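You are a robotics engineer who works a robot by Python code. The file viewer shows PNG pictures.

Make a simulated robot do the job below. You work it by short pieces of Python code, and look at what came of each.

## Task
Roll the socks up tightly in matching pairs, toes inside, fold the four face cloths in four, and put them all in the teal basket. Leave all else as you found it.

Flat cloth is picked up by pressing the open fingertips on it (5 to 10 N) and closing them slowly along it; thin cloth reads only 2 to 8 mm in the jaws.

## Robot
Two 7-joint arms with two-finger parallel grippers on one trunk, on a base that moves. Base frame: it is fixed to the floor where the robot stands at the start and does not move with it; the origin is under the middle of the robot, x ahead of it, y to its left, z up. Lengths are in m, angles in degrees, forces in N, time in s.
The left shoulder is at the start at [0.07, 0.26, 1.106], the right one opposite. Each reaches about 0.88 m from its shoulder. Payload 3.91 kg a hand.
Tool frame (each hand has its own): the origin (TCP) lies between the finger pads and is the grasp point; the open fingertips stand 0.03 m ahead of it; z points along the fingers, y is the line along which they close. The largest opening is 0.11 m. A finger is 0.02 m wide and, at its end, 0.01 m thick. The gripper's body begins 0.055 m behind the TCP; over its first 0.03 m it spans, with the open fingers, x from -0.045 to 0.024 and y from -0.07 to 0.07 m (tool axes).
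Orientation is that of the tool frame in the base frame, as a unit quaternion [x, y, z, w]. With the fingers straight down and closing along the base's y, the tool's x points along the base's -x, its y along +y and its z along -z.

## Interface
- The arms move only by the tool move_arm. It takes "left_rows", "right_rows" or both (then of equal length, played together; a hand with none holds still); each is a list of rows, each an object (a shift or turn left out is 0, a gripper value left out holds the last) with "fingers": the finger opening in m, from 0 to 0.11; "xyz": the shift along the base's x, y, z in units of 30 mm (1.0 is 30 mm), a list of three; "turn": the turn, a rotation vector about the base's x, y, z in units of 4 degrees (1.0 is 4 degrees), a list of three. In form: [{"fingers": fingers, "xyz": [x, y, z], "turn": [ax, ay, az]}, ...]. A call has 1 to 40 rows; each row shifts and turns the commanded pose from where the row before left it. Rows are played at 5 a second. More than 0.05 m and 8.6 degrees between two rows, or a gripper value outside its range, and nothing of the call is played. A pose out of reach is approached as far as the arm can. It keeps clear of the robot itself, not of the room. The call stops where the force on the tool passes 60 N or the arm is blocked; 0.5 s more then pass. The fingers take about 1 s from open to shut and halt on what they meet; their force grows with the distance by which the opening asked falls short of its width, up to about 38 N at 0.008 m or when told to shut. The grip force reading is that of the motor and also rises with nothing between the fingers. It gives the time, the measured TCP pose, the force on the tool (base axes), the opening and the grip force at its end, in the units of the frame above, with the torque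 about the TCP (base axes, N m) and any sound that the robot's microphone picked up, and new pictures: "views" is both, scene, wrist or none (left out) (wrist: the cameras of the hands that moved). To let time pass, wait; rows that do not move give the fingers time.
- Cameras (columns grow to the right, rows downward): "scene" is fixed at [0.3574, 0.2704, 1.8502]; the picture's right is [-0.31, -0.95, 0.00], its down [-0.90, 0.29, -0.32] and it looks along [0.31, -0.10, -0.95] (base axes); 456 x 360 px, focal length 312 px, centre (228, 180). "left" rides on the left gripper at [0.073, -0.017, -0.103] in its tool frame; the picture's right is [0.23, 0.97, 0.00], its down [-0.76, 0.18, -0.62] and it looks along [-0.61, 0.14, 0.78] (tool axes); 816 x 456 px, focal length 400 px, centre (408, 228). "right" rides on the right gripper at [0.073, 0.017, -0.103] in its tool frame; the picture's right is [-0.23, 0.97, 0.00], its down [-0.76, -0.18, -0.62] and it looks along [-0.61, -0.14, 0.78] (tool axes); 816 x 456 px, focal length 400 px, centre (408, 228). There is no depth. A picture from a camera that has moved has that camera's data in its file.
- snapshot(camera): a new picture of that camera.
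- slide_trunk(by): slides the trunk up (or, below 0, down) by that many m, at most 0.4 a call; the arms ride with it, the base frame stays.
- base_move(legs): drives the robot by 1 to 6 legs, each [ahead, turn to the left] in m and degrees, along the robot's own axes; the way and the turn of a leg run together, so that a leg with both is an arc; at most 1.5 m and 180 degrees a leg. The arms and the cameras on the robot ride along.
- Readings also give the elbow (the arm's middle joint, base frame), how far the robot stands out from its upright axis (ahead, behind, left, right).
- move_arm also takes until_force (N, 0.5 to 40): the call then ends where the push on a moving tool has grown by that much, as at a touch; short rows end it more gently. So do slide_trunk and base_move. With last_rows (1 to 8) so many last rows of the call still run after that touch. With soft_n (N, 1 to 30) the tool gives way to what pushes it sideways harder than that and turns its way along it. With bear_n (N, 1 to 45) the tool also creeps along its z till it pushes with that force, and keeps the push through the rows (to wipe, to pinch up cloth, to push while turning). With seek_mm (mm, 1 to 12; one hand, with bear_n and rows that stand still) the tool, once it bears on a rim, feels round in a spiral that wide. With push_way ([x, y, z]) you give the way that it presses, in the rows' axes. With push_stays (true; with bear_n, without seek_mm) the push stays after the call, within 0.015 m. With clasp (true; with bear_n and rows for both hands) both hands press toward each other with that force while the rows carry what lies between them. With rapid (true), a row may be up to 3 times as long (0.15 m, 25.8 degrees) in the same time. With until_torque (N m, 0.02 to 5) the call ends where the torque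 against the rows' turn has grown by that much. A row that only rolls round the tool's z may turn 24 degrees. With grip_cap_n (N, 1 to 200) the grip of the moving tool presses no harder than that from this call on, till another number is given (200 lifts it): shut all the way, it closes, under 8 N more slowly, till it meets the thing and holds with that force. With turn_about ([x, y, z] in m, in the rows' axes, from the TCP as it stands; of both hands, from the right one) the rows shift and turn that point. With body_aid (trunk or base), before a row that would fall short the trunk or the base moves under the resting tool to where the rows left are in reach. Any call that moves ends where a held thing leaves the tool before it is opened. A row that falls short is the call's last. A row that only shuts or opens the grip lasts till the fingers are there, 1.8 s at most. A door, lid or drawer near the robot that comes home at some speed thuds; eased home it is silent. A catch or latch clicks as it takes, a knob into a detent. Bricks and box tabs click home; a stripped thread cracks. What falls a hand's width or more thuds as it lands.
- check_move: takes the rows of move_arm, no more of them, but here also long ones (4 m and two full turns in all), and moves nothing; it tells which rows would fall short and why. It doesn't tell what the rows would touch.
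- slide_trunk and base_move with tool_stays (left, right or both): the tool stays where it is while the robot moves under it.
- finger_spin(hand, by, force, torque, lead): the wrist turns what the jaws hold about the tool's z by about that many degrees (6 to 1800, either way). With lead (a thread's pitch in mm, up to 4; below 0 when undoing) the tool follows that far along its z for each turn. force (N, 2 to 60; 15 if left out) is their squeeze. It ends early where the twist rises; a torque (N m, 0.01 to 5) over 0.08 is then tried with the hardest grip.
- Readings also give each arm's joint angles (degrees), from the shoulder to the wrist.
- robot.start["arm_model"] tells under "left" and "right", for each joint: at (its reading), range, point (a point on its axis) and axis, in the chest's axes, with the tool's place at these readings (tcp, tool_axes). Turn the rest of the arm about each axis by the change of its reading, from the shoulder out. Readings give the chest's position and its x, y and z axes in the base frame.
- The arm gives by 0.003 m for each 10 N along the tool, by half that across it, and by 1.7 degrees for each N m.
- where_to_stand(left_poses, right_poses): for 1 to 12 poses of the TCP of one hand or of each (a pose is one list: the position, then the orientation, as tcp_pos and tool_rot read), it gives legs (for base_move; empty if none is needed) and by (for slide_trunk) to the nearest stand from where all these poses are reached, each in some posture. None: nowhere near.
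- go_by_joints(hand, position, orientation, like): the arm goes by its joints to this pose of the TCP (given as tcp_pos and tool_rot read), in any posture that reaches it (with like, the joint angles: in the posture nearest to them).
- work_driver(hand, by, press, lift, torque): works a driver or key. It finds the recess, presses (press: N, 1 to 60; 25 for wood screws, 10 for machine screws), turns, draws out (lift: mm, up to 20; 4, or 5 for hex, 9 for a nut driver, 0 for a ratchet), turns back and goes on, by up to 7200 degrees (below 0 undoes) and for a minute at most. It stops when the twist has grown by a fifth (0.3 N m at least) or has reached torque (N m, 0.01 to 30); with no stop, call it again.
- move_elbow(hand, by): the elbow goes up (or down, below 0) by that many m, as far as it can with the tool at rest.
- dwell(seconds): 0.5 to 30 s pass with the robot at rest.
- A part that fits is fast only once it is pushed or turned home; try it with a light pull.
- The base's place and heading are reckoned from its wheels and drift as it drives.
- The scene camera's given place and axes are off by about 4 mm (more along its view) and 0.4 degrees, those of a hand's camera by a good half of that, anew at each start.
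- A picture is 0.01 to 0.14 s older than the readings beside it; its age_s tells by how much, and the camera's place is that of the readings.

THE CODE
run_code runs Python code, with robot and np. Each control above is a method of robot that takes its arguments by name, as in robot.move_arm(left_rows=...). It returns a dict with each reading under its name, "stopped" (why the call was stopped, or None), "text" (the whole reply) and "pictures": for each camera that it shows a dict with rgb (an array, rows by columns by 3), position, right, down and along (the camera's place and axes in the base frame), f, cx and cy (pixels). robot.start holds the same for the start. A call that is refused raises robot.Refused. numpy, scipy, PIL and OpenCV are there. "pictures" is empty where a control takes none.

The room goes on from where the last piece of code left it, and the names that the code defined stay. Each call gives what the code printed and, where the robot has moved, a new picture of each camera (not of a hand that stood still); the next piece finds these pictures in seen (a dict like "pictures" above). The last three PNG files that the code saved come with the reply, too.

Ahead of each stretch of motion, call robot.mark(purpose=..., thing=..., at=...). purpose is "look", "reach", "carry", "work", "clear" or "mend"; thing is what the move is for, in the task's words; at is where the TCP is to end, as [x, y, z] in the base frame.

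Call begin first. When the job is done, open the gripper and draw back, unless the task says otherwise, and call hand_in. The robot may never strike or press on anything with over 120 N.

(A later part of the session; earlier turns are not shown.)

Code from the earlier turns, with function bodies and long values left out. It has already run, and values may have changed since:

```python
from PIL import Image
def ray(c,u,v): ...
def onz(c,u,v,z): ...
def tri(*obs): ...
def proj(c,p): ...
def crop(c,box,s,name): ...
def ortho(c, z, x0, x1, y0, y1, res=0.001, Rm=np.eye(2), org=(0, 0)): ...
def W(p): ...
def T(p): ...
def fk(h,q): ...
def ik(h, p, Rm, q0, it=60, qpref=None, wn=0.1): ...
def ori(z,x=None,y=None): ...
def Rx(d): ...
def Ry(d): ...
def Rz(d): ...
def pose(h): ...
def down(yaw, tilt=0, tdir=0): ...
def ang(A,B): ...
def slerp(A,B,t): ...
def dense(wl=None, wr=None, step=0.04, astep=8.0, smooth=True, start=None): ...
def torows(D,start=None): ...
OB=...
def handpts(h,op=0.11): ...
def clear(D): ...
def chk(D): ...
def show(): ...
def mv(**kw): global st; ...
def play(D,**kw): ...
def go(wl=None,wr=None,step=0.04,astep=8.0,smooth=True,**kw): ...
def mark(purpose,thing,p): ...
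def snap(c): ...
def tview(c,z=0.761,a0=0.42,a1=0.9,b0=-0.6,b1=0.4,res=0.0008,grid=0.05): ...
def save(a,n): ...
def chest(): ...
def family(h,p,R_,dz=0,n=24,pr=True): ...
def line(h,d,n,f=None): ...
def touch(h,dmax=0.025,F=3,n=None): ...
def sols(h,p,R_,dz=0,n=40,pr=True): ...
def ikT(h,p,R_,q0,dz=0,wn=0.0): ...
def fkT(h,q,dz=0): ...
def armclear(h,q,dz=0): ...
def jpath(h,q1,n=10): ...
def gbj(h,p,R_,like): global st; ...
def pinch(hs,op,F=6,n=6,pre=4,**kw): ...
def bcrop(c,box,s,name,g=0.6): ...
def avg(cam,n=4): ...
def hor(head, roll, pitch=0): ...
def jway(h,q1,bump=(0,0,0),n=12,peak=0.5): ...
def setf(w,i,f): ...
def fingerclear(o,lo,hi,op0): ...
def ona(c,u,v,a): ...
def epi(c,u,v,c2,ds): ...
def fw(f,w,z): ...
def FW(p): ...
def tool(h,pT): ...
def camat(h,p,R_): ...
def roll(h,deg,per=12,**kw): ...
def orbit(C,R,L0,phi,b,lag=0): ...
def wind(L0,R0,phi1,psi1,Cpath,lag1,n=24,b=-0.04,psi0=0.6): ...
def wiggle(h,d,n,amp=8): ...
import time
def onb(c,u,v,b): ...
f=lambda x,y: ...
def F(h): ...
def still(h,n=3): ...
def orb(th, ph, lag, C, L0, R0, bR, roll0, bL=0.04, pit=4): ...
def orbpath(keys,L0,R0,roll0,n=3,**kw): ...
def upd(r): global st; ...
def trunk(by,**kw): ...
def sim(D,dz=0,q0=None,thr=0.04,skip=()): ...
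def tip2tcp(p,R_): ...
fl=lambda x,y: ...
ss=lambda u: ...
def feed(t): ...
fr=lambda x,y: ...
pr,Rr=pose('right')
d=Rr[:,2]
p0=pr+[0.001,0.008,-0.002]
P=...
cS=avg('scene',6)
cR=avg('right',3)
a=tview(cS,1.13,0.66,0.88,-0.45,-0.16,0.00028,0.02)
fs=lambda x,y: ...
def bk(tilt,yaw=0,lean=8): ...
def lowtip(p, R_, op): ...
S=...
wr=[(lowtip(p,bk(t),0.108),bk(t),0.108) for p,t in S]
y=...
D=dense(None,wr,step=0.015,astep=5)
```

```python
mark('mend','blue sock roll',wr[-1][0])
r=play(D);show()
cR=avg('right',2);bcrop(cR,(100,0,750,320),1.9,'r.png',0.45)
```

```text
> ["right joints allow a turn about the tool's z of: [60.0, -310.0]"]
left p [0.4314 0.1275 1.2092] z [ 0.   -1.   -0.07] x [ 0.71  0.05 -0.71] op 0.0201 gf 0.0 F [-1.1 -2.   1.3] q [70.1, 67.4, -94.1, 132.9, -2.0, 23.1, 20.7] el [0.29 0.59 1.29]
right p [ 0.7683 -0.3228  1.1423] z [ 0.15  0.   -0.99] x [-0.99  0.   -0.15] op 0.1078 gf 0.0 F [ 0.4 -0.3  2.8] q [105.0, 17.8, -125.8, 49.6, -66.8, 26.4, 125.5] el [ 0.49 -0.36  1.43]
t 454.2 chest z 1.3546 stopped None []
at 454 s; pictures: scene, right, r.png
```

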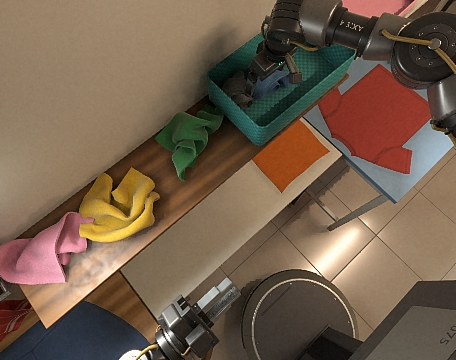

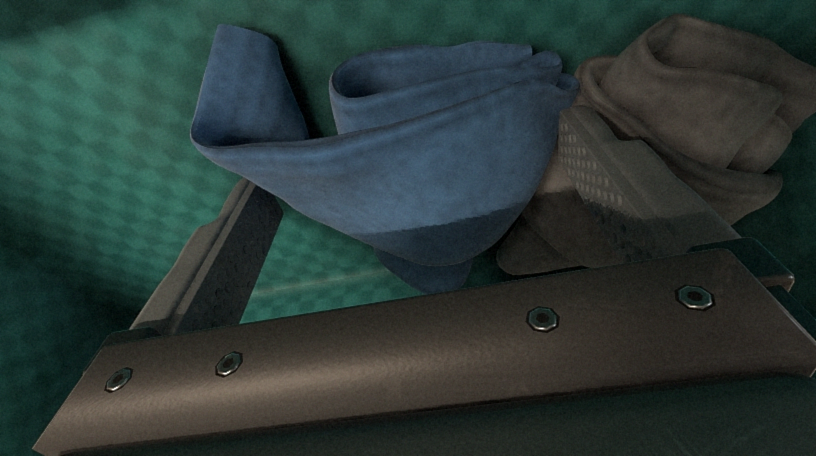

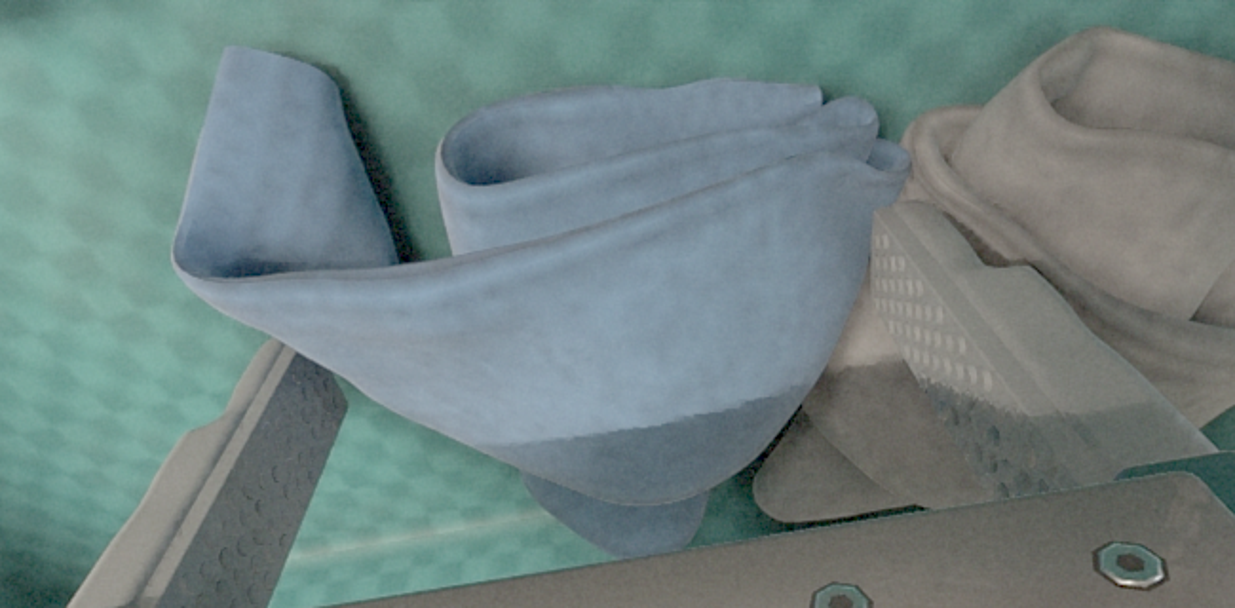

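```python
pr,Rr=pose('right')
p1=pr+[-0.006,-0.002,0.007]
D={'right':[[p1,Rr,None],[p1+[-0.002,-0.002,0],Rr,0.095],[p1+[-0.003,-0.001,-0.002],Rr,0.08],[p1+[-0.003,0.001,-0.005],Rr,0.065],[p1+[-0.003,0.002,-0.006],Rr,0.05],[p1+[-0.003,0.002,-0.006],Rr,0.036],[p1+[-0.003,0.002,-0.006],Rr,0.022]]}
r=play(D);show()
cR=avg('right',2);bcrop(cR,(200,0,700,320),2.3,'r.png',0.45)
```

```text
> ["right joints allow a turn about the tool's z of: [60.0, -310.0]"]
left p [0.4318 0.1281 1.2089] z [ 0.   -1.   -0.06] x [ 0.7   0.05 -0.71] op 0.0201 gf 0.0 F [-1.  -2.4  1.1] q [70.1, 67.4, -94.1, 132.9, -2.0, 23.0, 20.8] el [0.29 0.59 1.29]
right p [ 0.7596 -0.3222  1.1425] z [ 0.14  0.   -0.99] x [-0.99  0.   -0.14] op 0.0228 gf 2.9 F [ 0.2 -0.4  1.1] q [105.6, 19.7, -124.1, 53.8, -67.5, 24.0, 127.0] el [ 0.49 -0.38  1.44]
t 457.5 chest z 1.3545 stopped None []
at 458 s; pictures: scene, right, r.png
```

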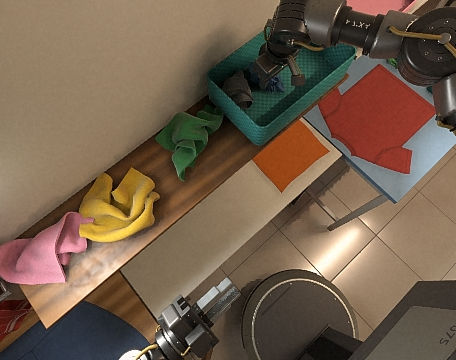

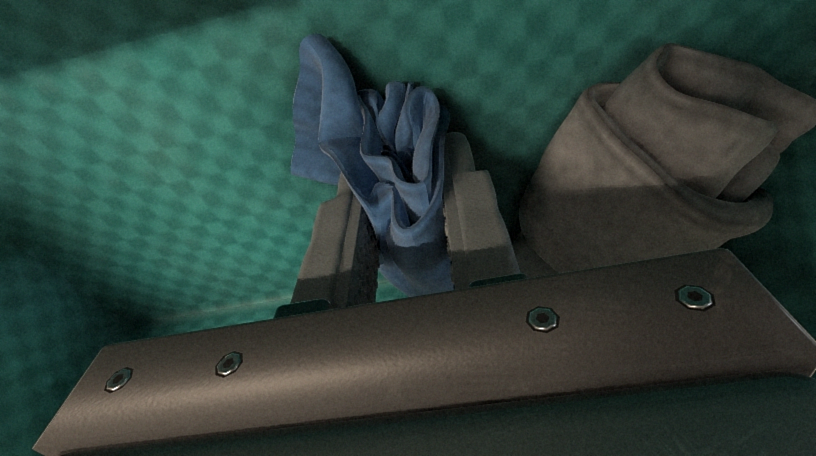

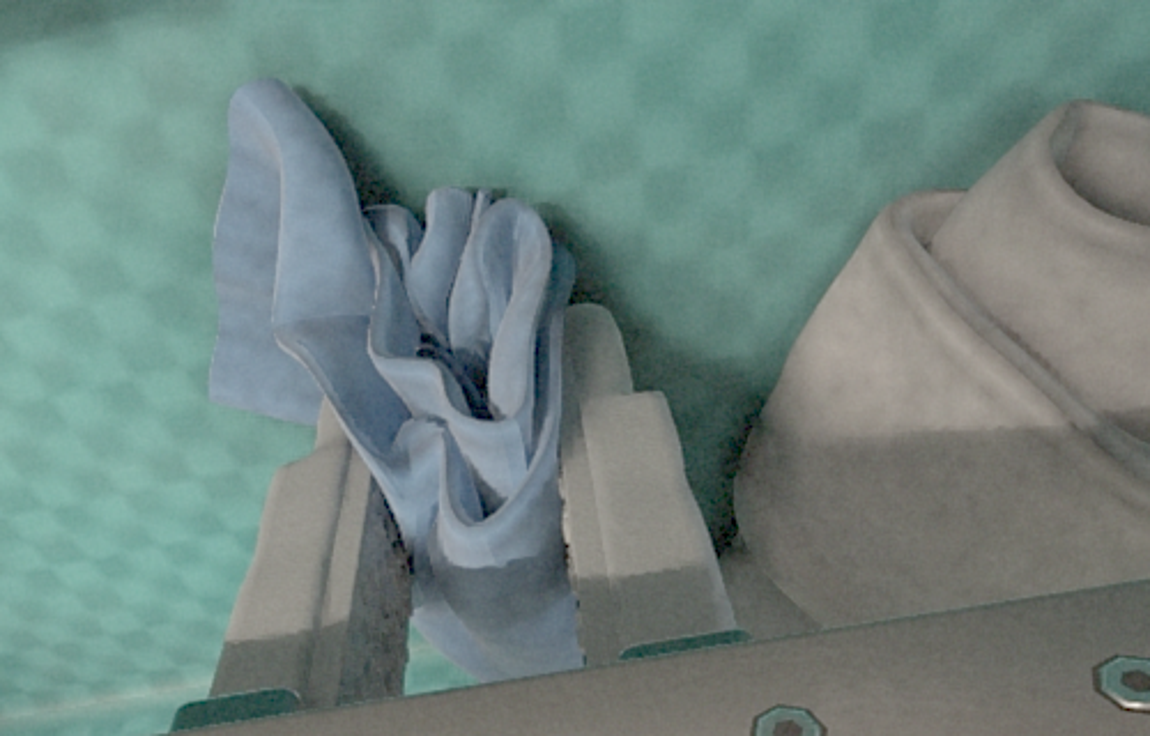

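```python
pr,Rr=pose('right')
r=go(None,[(pr+[0,0.0,0.03],Rr),(pr+[0.002,0.012,0.07],bk(12))],step=0.015);show()
time.sleep(0.8)
cR=avg('right',2);bcrop(cR,(250,0,600,320),3,'r.png',0.45)
cS=avg('scene',6);bcrop(cS,(215,20,325,130),8,'s.png',0.6)
```

```text
> ["right joints allow a turn about the tool's z of: [60.0, -310.0]"]
left p [0.432  0.1282 1.2089] z [ 0.   -1.   -0.06] x [ 0.7   0.05 -0.71] op 0.0201 gf 0.0 F [-0.6 -2.1  1. ] q [70.1, 67.4, -94.1, 132.9, -2.0, 23.0, 20.8] el [0.29 0.59 1.29]
right p [ 0.7619 -0.3105  1.2124] z [ 0.13  0.2  -0.97] x [-0.99  0.03 -0.13] op 0.0224 gf 2.3 F [ 0.  -0.7 -0.3] q [109.9, 20.9, -120.8, 48.0, -70.9, 36.0, 122.1] el [ 0.48 -0.38  1.46]
t 459.9 chest z 1.3545 stopped None []
at 460 s; pictures: scene, right, r.png, s.png
```

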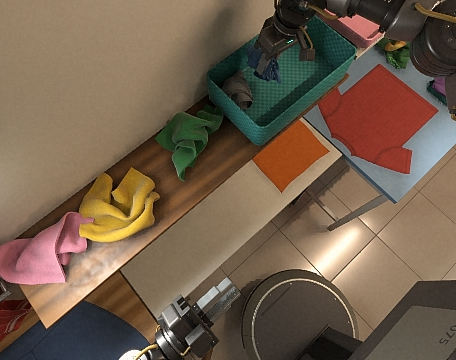

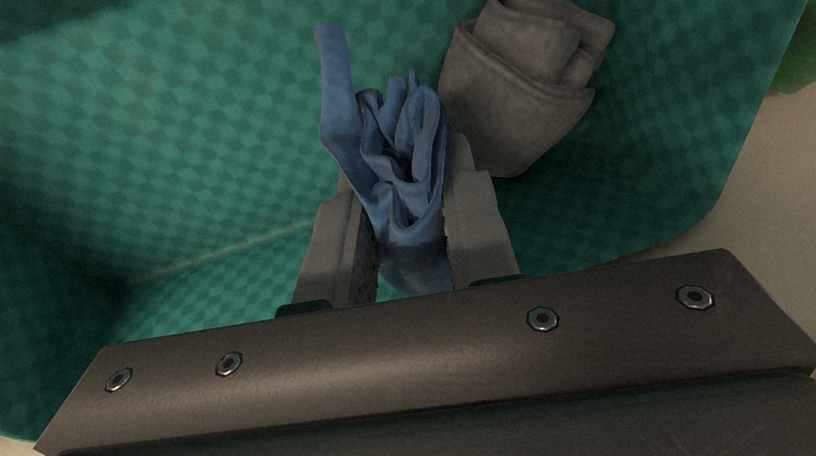

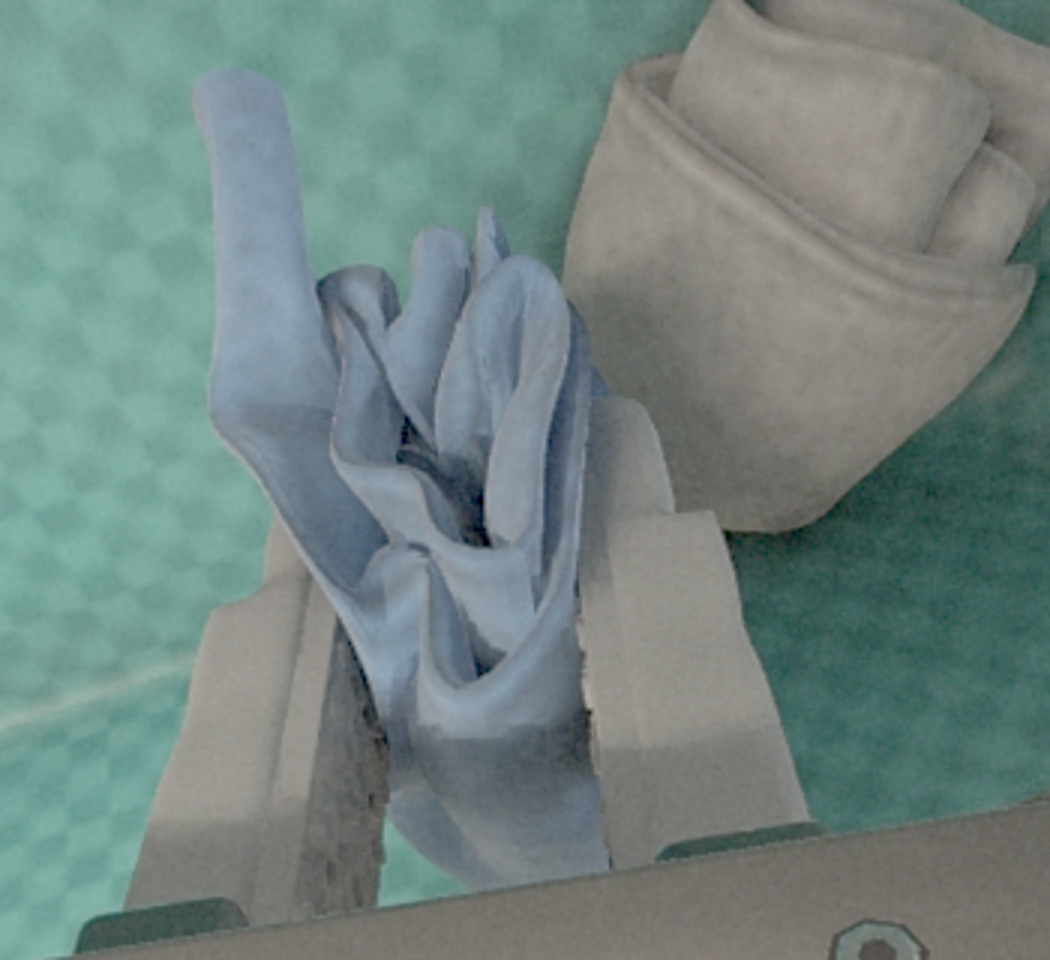

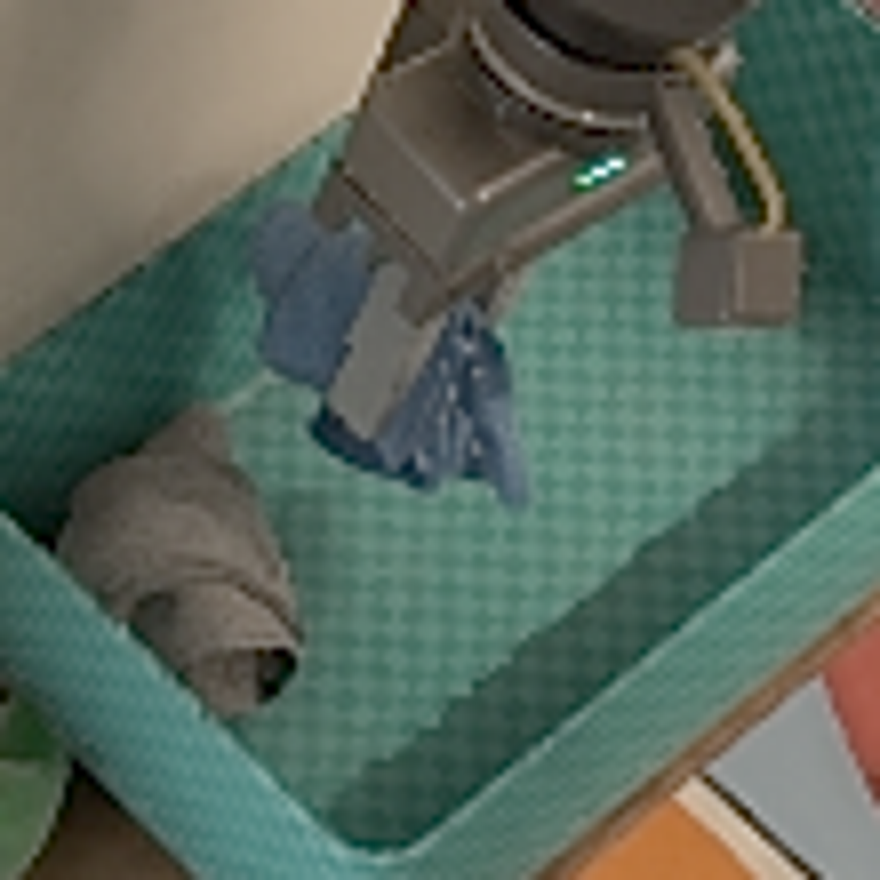

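```python
fs=lambda x,y:(215+x/8,20+y/8);fr=lambda x,y:(250+x/3,y/3)
for n,u1,u2 in [('flap end',fs(520,503),fr(235,78)),('flap bend',fs(495,345),fr(213,415)),('bottom front',fs(430,488),fr(487,208)),('inner',fs(480,470),fr(350,270))]:
    p,e=tri((cS,*u1),(cR,*u2));print(n,T(p).round(3),e,tool('right',T(p)))
```

```text
flap end [ 0.714 -0.316  1.179] [0.0015, 0.0015] [ 0.0517 -0.012   0.0246]
flap bend [ 0.741 -0.33   1.206] [0.0091, 0.0091] [ 0.021  -0.0199 -0.0008]
bottom front [ 0.734 -0.295  1.183] [0.0026, 0.0026] [0.0319 0.0088 0.0278]
inner [ 0.731 -0.311  1.185] [0.0007, 0.0007] [ 0.0342 -0.0064  0.022 ]
at 460 s; pictures: none, as the robot has not moved
```

```python
pl,Rl=pose('left');pr,Rr=pose('right');Rg=hor(90,180,82)
wr=[((0.745,-0.305,1.275),slerp(Rr,Rg,0.1)),((0.60,-0.20,1.285),slerp(Rr,Rg,0.5)),((0.47,-0.05,1.235),slerp(Rr,Rg,0.95)),((0.44,-0.012,1.22),Rg)]
wl=[(pl,Rl),(pl+[0,0.005,0],hor(-90,-120,2),0.05),((0.44,0.135,1.21),hor(-90,-95,0),0.075),((0.44,0.135,1.21),hor(-90,-90,0))]
D=dense(wl,wr,step=0.03,astep=7);chk(D);sim(D)
mark('mend','blue sock roll',wr[-1][0])
r=play(D);show()
time.sleep(0.5)
cL=avg('left',2);bcrop(cL,(230,0,600,300),3,'l.png',0.5)
cS=avg('scene',4);save(tview(cS,1.21,0.36,0.54,-0.08,0.14,0.00025,0.02),'s.png')
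```

```text
rows 17 clear {} | every row is in reach
left q [ 68.  67. -94. 130.   2.  27. -25.] el [0.29 0.59 1.29] err 0.0 margin 11 {}
right q [119.   6. -98. 121. -63.  19. 119.] el [ 0.46 -0.28  1.54] err 0.0 margin 9 {}
  > ["left joints allow a turn about the tool's z of: [140.0, -190.0]", "right joints allow a turn about the tool's z of: [50.0, -290.0]"]
left p [0.4398 0.1349 1.2104] z [ 0. -1.  0.] x [1. 0. 0.] op 0.0748 gf 0.0 F [-1.  -2.1  1.1] q [66.6, 67.5, -92.2, 130.4, 1.0, 27.1, -25.0] el [0.29 0.59 1.29]
right p [ 0.4397 -0.0108  1.2201] z [-0.01  0.14 -0.99] x [ 0.   -0.99 -0.14] op 0.0221 gf 2.0 F [ 0.1 -0.6 -0.1] q [120.4, 6.2, -99.2, 120.5, -61.1, 19.5, 119.1] el [ 0.46 -0.28  1.54]
t 464.6 chest z 1.3554 stopped None []
at 465 s; pictures: scene, right, left, l.png, s.png
```

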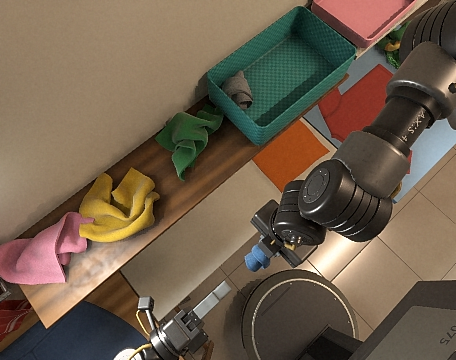

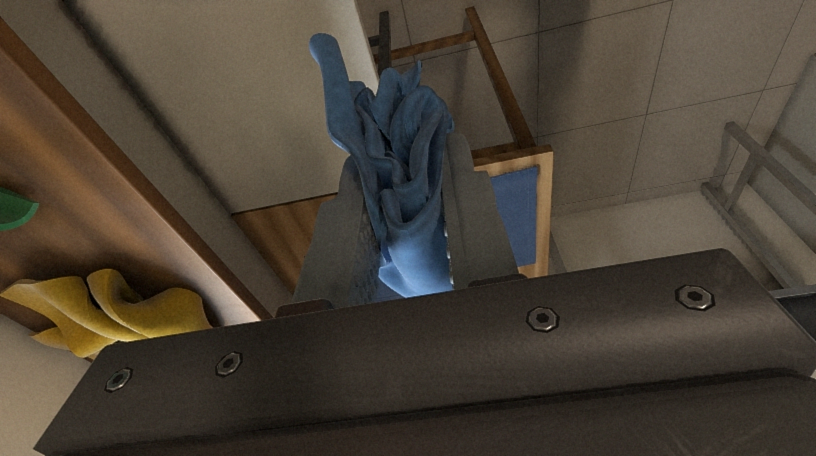

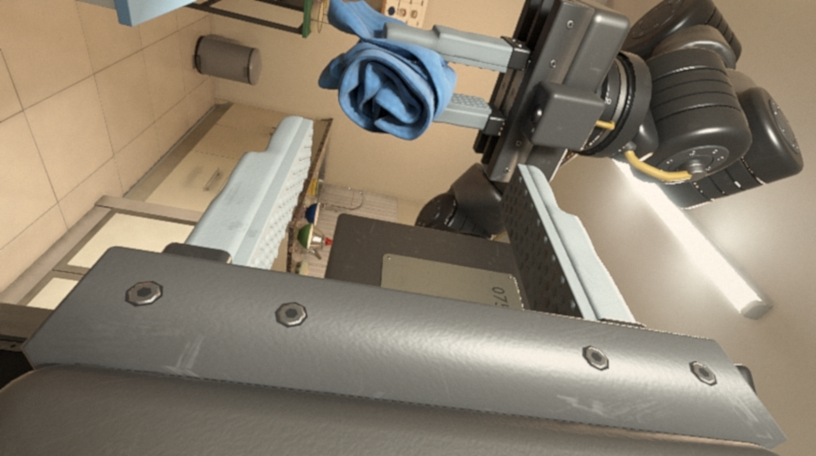

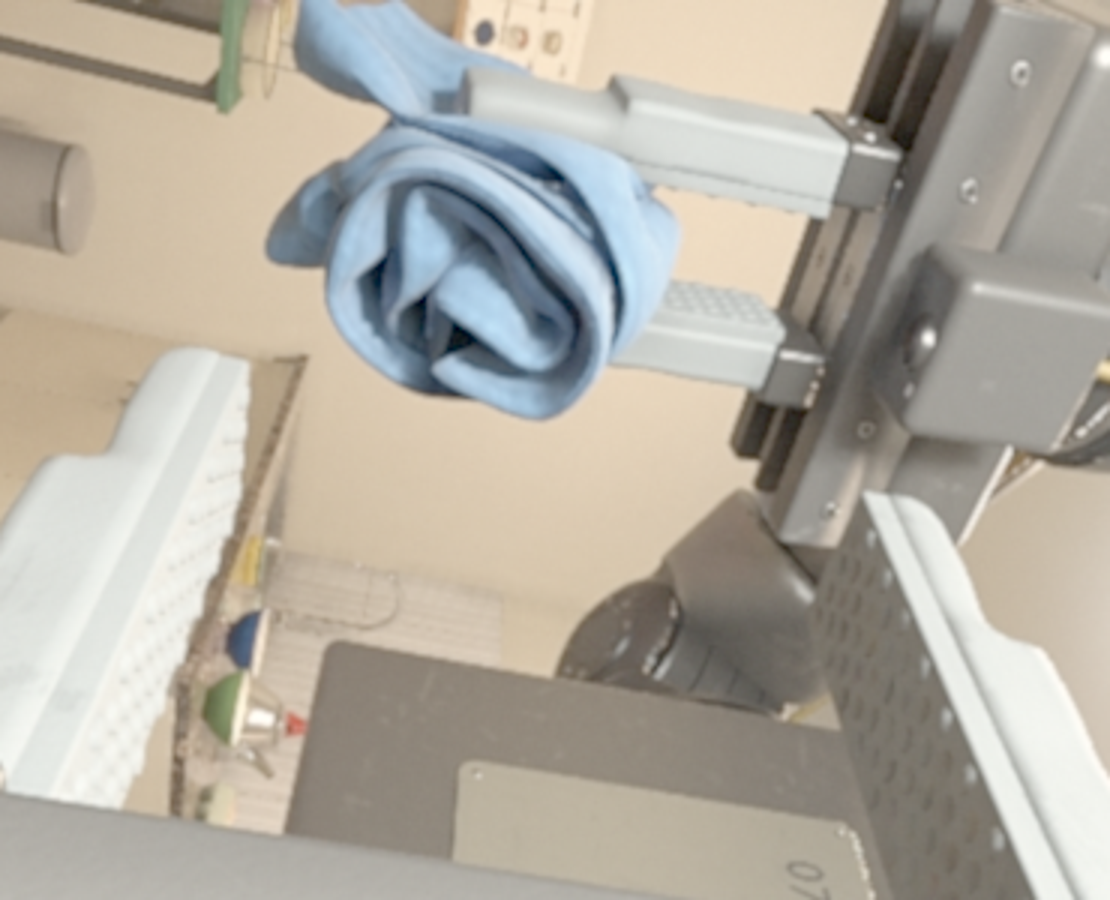

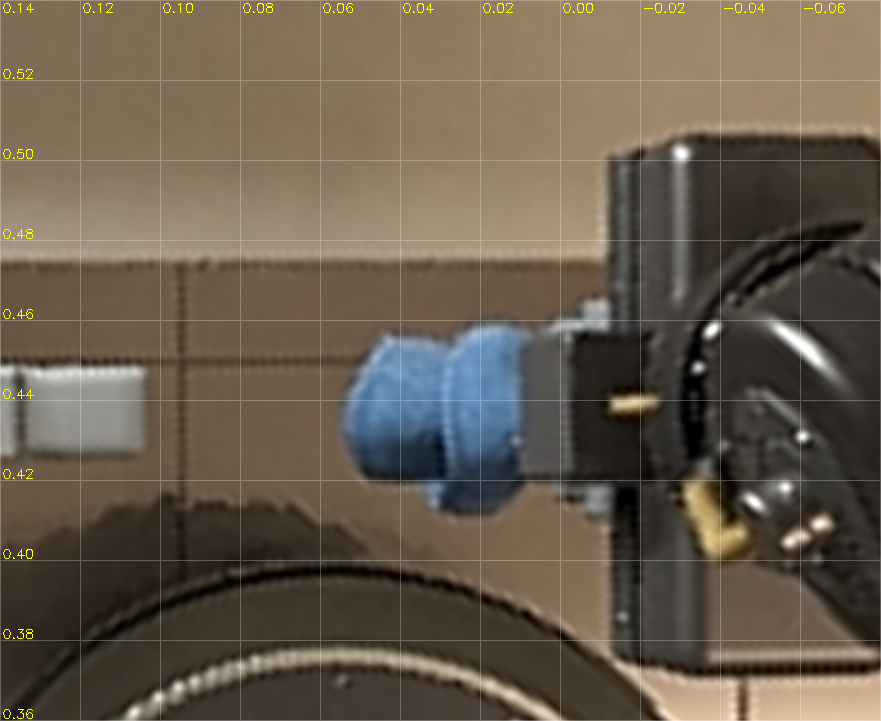

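```python
fl=lambda x,y:(230+x/3,y/3)
for uv in [fl(470,275),fl(328,290),fl(610,310)]:print(onb(cL,*uv,0.048).round(3))
for uv in [fl(678,230),fl(268,240),fl(300,40)]:print(onb(cL,*uv,0.01).round(3))
c0=onb(cL,*fl(470,275),0.048)
pL=np.array([0.438,0.052,c0[2]+0.002]);Rg=hor(-90,-90,0)
D=dense([(pL+[0,0.04,0],Rg,0.07),(pL,Rg,0.066)],None,step=0.025)
D['left']+=[[pL,Rg,0.045],[pL,Rg,0.025],[pL,Rg,0.008]]
chk(D)
```

```text
[0.444 0.048 1.199]
[0.436 0.048 1.178]
[0.443 0.048 1.223]
[0.447 0.01  1.237]
[0.428 0.01  1.162]
[0.463 0.01  1.165]
rows 7 clear {} | every row is in reach
at 465 s; pictures: scene
```

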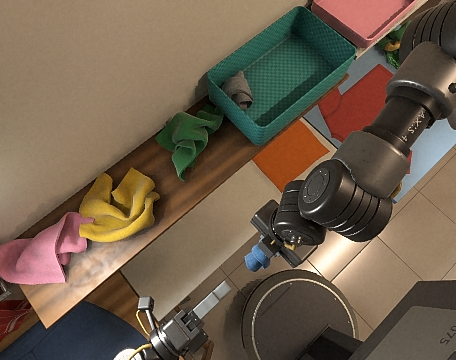

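```python
mark('mend','blue sock roll',pL)
r=play(D);show()
pl,Rl=pose('left');pr,Rr=pose('right')
wr=[(pr,Rr,0.05),(pr+[0.004,-0.004,0.015],Rr,0.09),(pr+[0.002,-0.025,0.075],hor(90,180,72),0.10),(pr+[0,-0.035,0.085],hor(90,180,68))]
wl=[(pl,Rl),(pl,Rl),(pl,hor(-90,-65,0)),(pl,hor(-90,0,0))]
D=dense(wl,wr,step=0.025,astep=8);chk(D)
r=play(D);show()
time.sleep(0.7)
cR=avg('right',2);bcrop(cR,(230,0,600,300),3,'r.png',0.5)
cL=avg('left',2);bcrop(cL,(230,0,600,300),3,'l.png',0.55)
cS=avg('scene',4);save(tview(cS,1.21,0.36,0.54,-0.08,0.14,0.00025,0.02),'s.png')
```

```text
> ["left joints allow a turn about the tool's z of: [140.0, -190.0]"]
left p [0.4381 0.0524 1.2014] z [-0.01 -1.    0.  ] x [ 1.   -0.01  0.  ] op 0.0112 gf 19.7 F [-1.  -1.8  1.9] q [66.3, 54.1, -93.8, 131.3, 2.2, 13.2, -26.3] el [0.35 0.54 1.25]
right p [ 0.4399 -0.0109  1.2197] z [-0.01  0.14 -0.99] x [ 0.   -0.99 -0.14] op 0.0224 gf 1.5 F [ 0.5 -0.9 -0.6] q [120.5, 6.2, -99.2, 120.5, -61.2, 19.6, 119.0] el [ 0.46 -0.28  1.54]
t 468.1 chest z 1.3542 stopped None []
rows 13 clear {} | every row is in reach
  > ["left joints allow a turn about the tool's z of: [50.0, -280.0]", "right joints allow a turn about the tool's z of: [50.0, -290.0]"]
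left p [0.4383 0.0521 1.2009] z [ 0.01 -1.    0.  ] x [0. 0. 1.] op 0.0112 gf 15.1 F [-1.  -1.6  0.6] q [65.9, 54.2, -93.9, 131.5, 2.6, 12.4, -116.6] el [0.35 0.54 1.25]
right p [ 0.4404 -0.0462  1.3044] z [-0.    0.37 -0.93] x [ 0.   -0.93 -0.37] op 0.1003 gf 0.0 F [ 0.1 -0.7  0.2] q [124.4, 22.7, -91.6, 126.0, -56.7, 24.4, 117.0] el [ 0.43 -0.39  1.56]
t 471.3 chest z 1.356 stopped None []
at 471 s; pictures: scene, right, left, r.png, l.png, s.png
```

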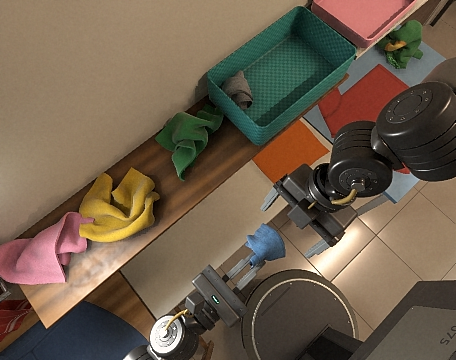

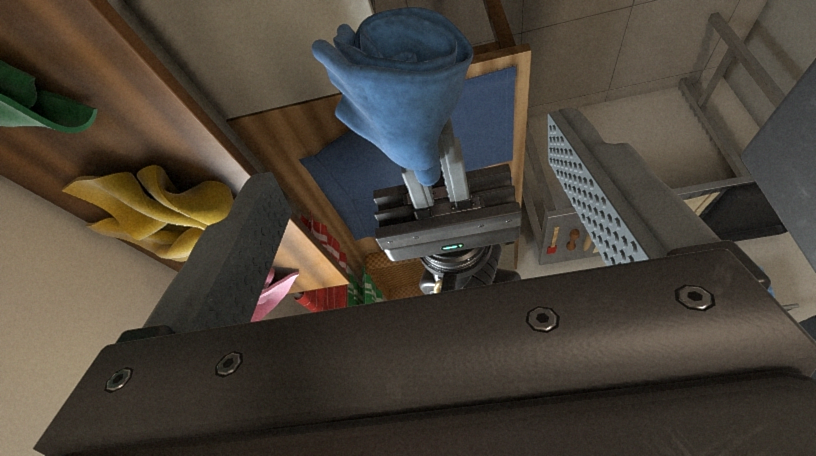

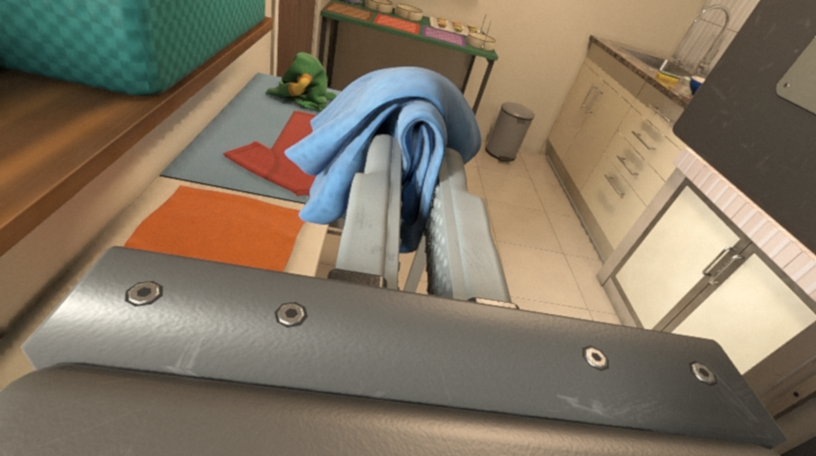

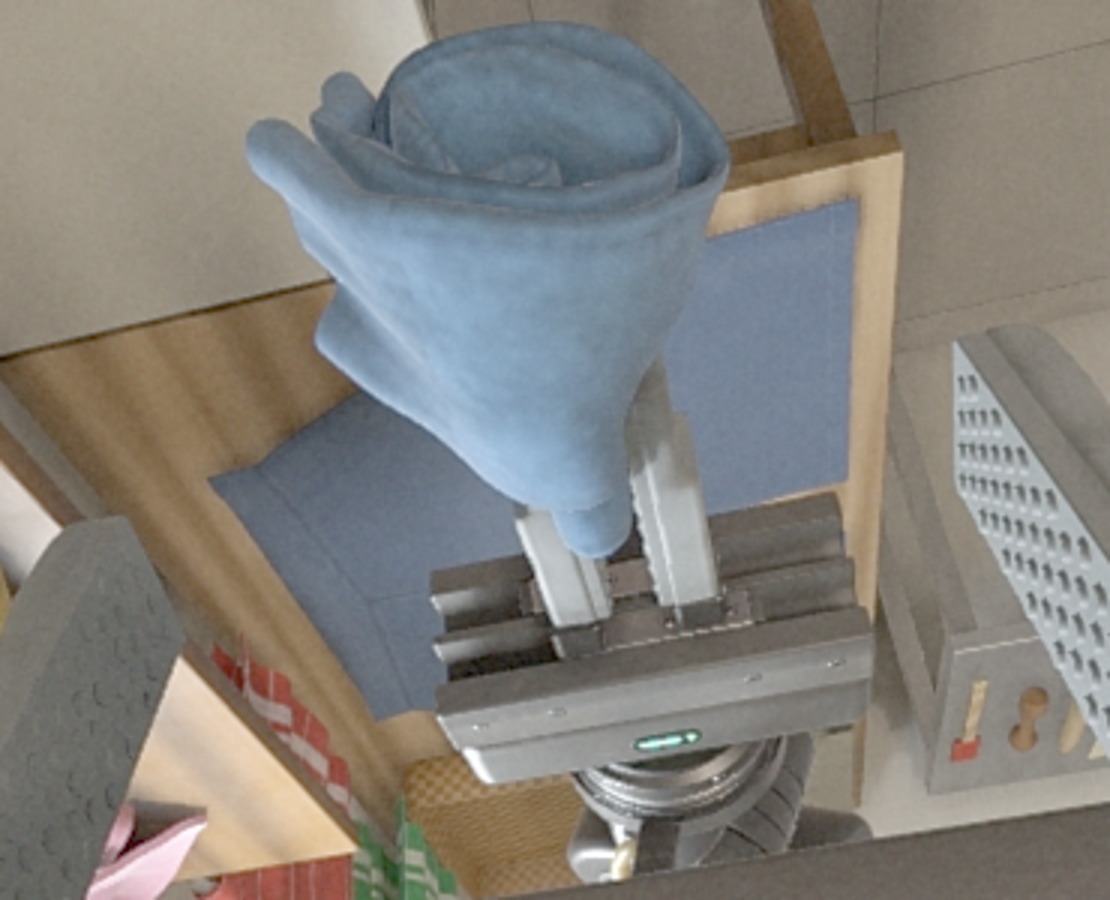

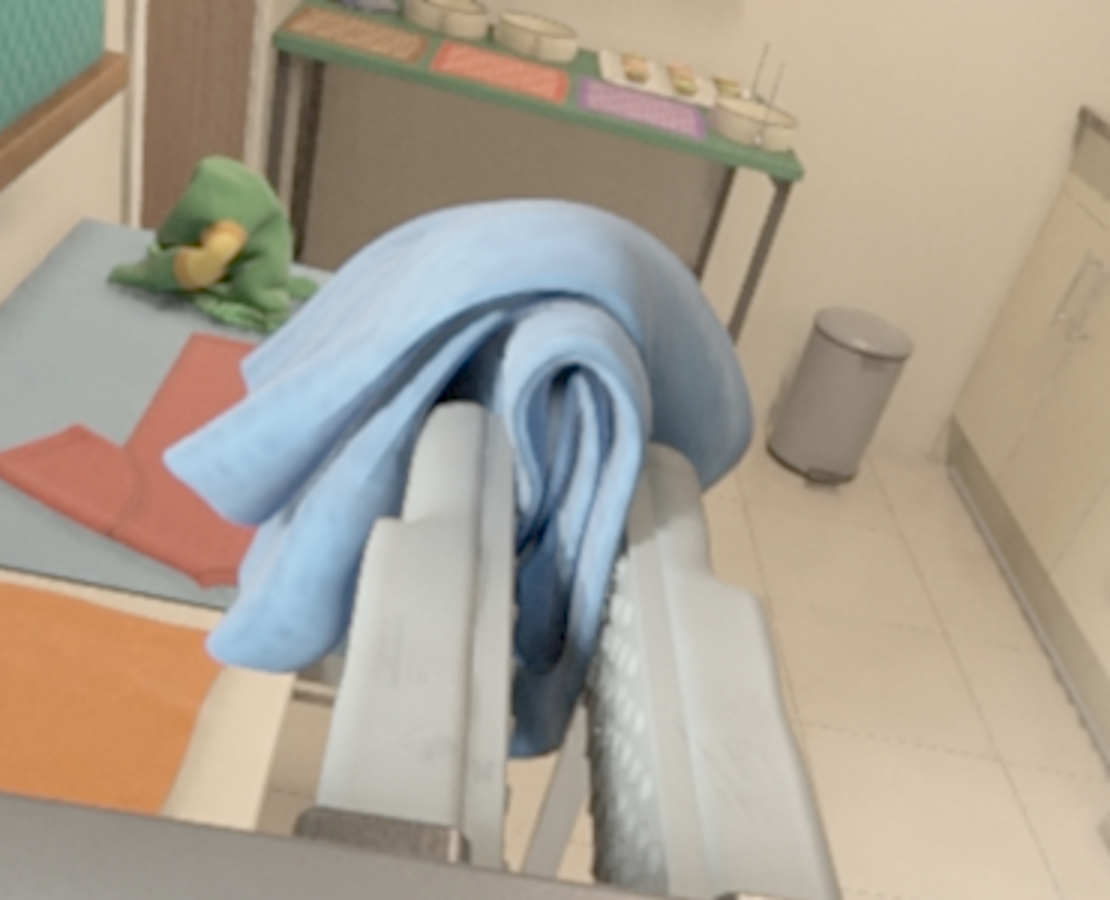

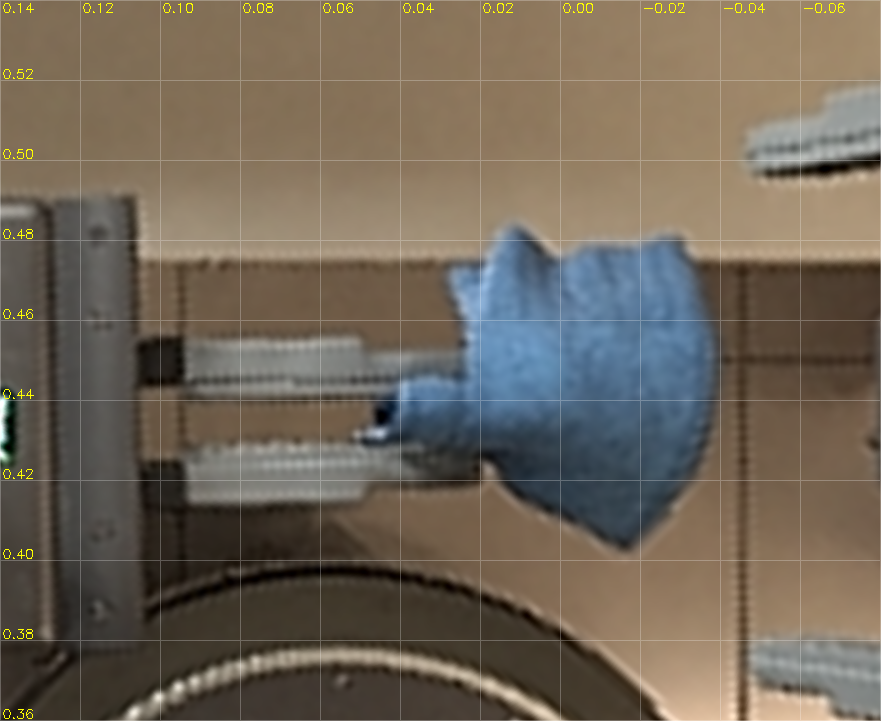

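```python
show()
```

```text
left p [0.4383 0.0521 1.2009] z [ 0.01 -1.    0.  ] x [0. 0. 1.] op 0.0112 gf 15.1 F [-1.  -1.6  0.6] q [65.9, 54.2, -93.9, 131.5, 2.6, 12.4, -116.6] el [0.35 0.54 1.25]
right p [ 0.4404 -0.0462  1.3044] z [-0.    0.37 -0.93] x [ 0.   -0.93 -0.37] op 0.1003 gf 0.0 F [ 0.1 -0.7  0.2] q [124.4, 22.7, -91.6, 126.0, -56.7, 24.4, 117.0] el [ 0.43 -0.39  1.56]
t 471.3 chest z 1.356 stopped None []
at 471 s; pictures: none, as the robot has not moved
```

```python
cl=avg('left');cr=avg('right');cs=avg('scene')
bcrop(cl,(0,0,816,456),1.3,'l.png',0.7);bcrop(cr,(0,0,816,456),1.3,'r.png',0.7);bcrop(cs,(0,0,456,360),2.5,'s.png',0.8)
```

```text
at 471 s; pictures: l.png, r.png, s.png
```

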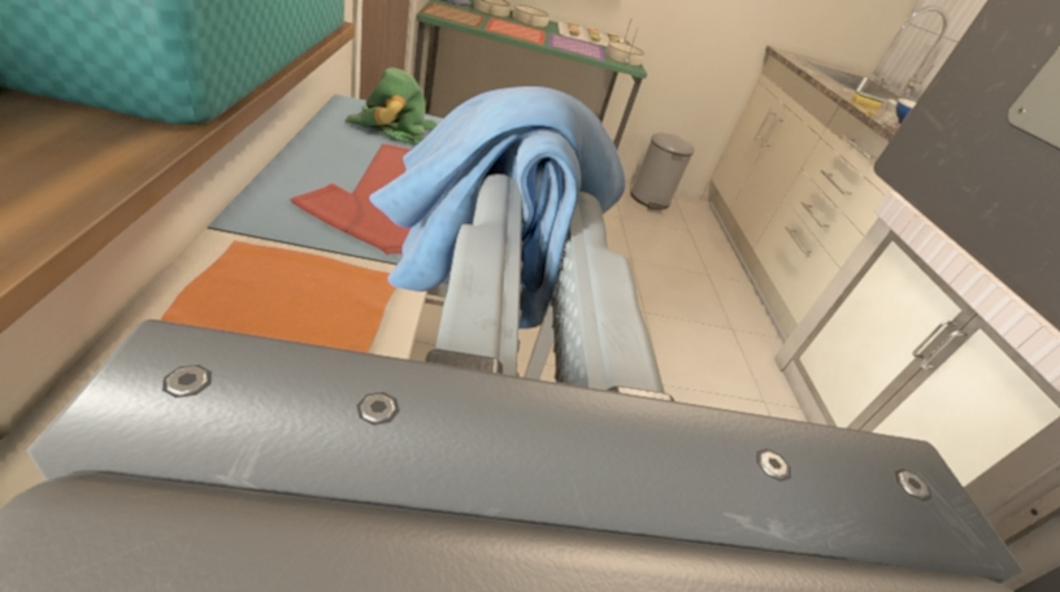

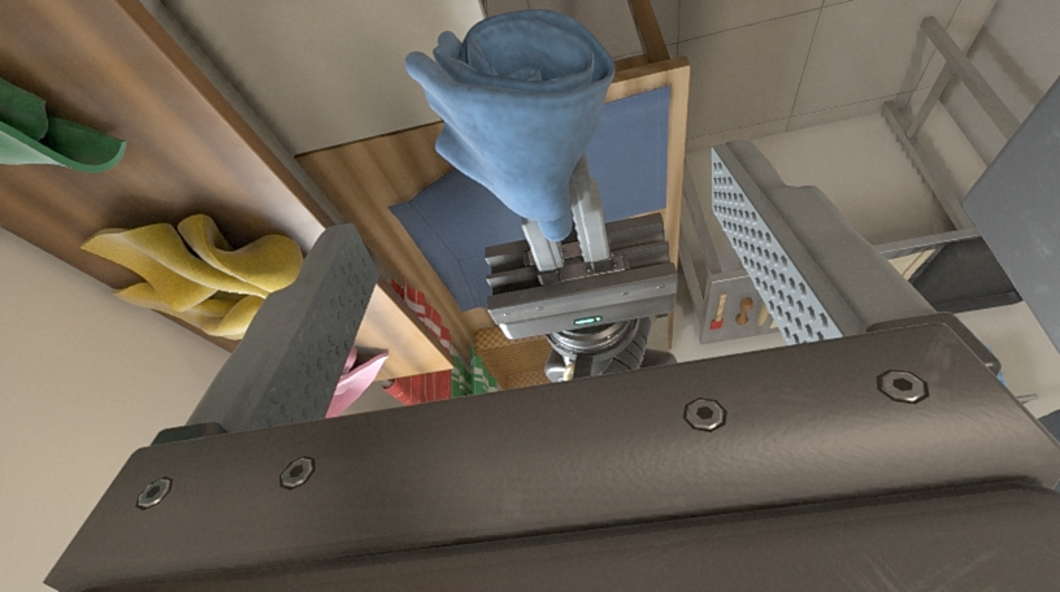

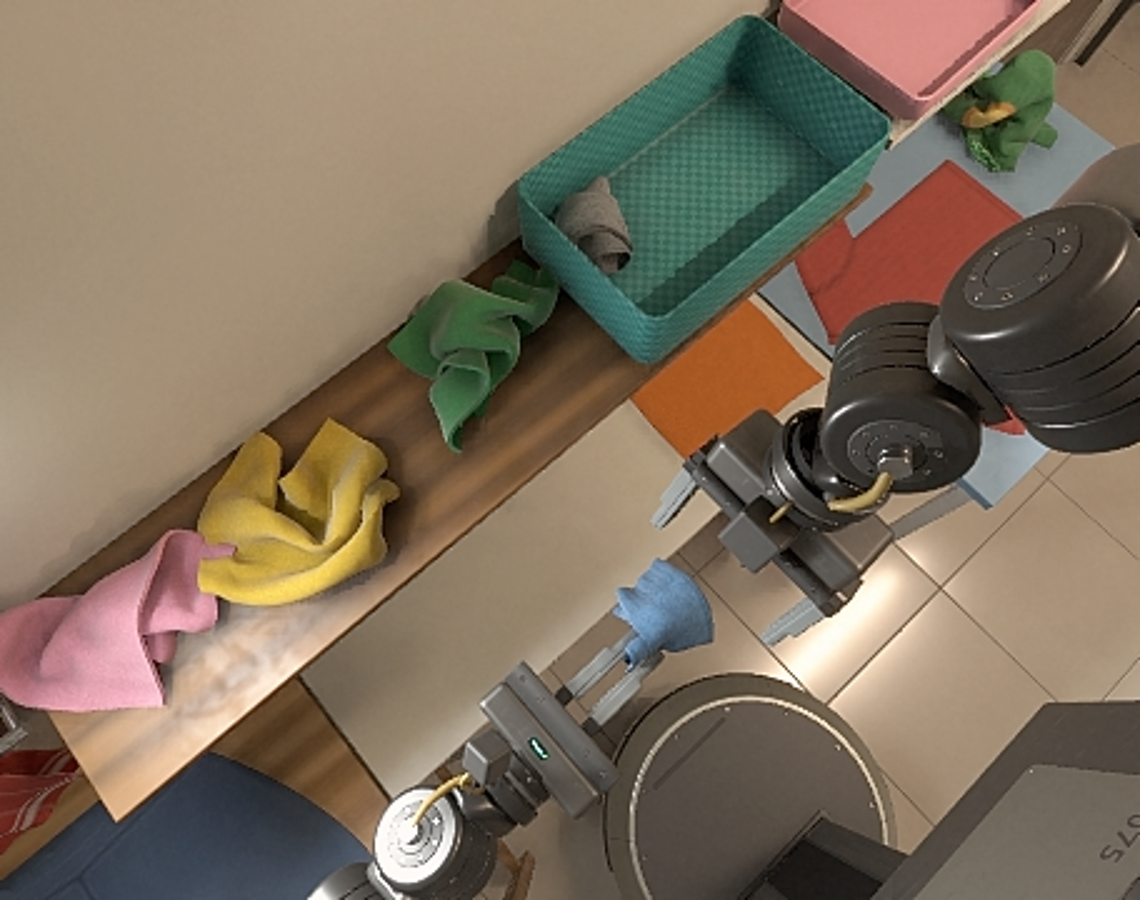

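```python
im=tview(cs,1.135,0.6,0.9,-0.56,-0.1,0.0005,0.05);Image.fromarray(im).save('b.png')
print(OB)
```

```text
{'table': ([0.505, -0.535, 0.738], [0.85, 0.345, 0.76]), 'shelf': ([0.628, -0.55, 1.085], [0.87, 0.48, 1.105]), 'wall': ([0.85, -2, 0], [1.2, 2, 2.5]), 'wood': ([-0.2, 0.345, 0.7], [0.86, 1.2, 0.758]), 'blue': ([0.1, -1.5, 0.7], [0.86, -0.535, 0.758]), 'bFront': ([0.641, -0.523, 1.1], [0.649, -0.182, 1.202]), 'bBack': ([0.842, -0.523, 1.1], [0.85, -0.182, 1.202]), 'bLeft': ([0.643, -0.182, 1.1], [0.85, -0.175, 1.202]), 'bRight': ([0.643, -0.525, 1.1], [0.85, -0.515, 1.202])}
at 471 s; pictures: b.png
```

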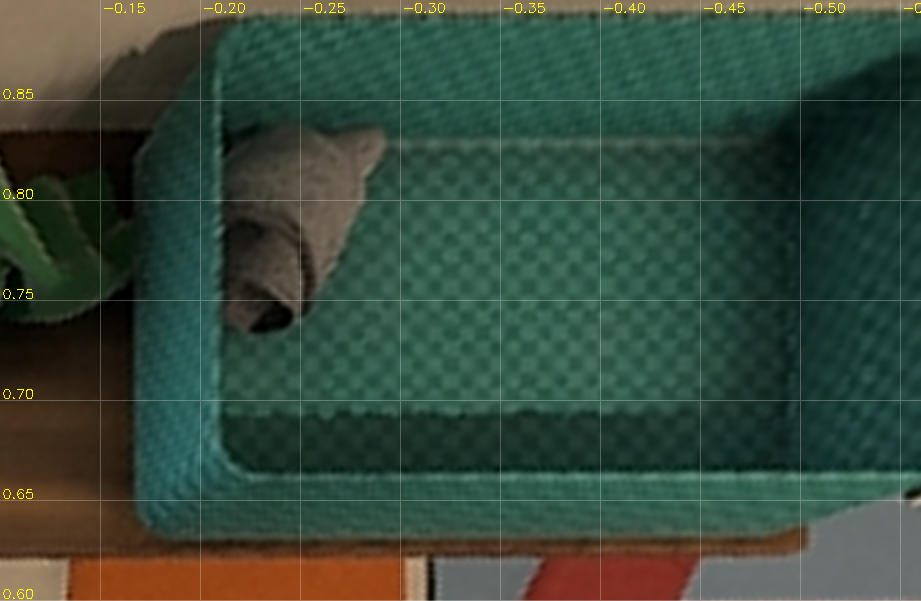

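```python
Rr=hor(90,180,82);pT=np.array([0.439,-0.008,1.199])
mark('mend','blue sock roll',pT)
D=dense(None,[((0.440,-0.016,1.25),Rr,0.10),(pT,Rr,0.10)],step=0.025)
print(clear(D));sim(D,skip=())
play(D)
r=mv(right_rows=[{'fingers':float(f)} for f in (0.08,0.06,0.045,0.034,0.026,0.022,0.022)])
show()
cl=avg('left');cr=avg('right')
bcrop(cl,(200,0,616,330),2,'l.png',0.7);bcrop(cr,(150,0,700,400),1.8,'r.png',0.7)
```

```text
{}
right q [ 118.    5. -101.  121.  -61.   16.  120.] el [ 0.47 -0.27  1.53] err 0.0 margin 20 {}
  > ["right joints allow a turn about the tool's z of: [50.0, -290.0]"]
  > ["right joints allow a turn about the tool's z of: [50.0, -290.0]"]
left p [0.4375 0.0528 1.2008] z [ 0.01 -1.    0.  ] x [0.01 0.   1.  ] op 0.0112 gf 14.5 F [-0.4 -0.9  1.1] q [65.9, 54.3, -93.9, 131.7, 2.6, 12.3, -116.5] el [0.35 0.54 1.25]
right p [ 0.4391 -0.0079  1.1989] z [ 0.    0.15 -0.99] x [-0.   -0.99 -0.15] op 0.0221 gf 2.4 F [ 0.3 -1.6  0. ] q [118.2, 5.2, -100.8, 121.2, -60.5, 15.8, 119.5] el [ 0.47 -0.28  1.53]
t 480.6 chest z 1.3554 stopped None []
at 481 s; pictures: scene, right, l.png, r.png
```

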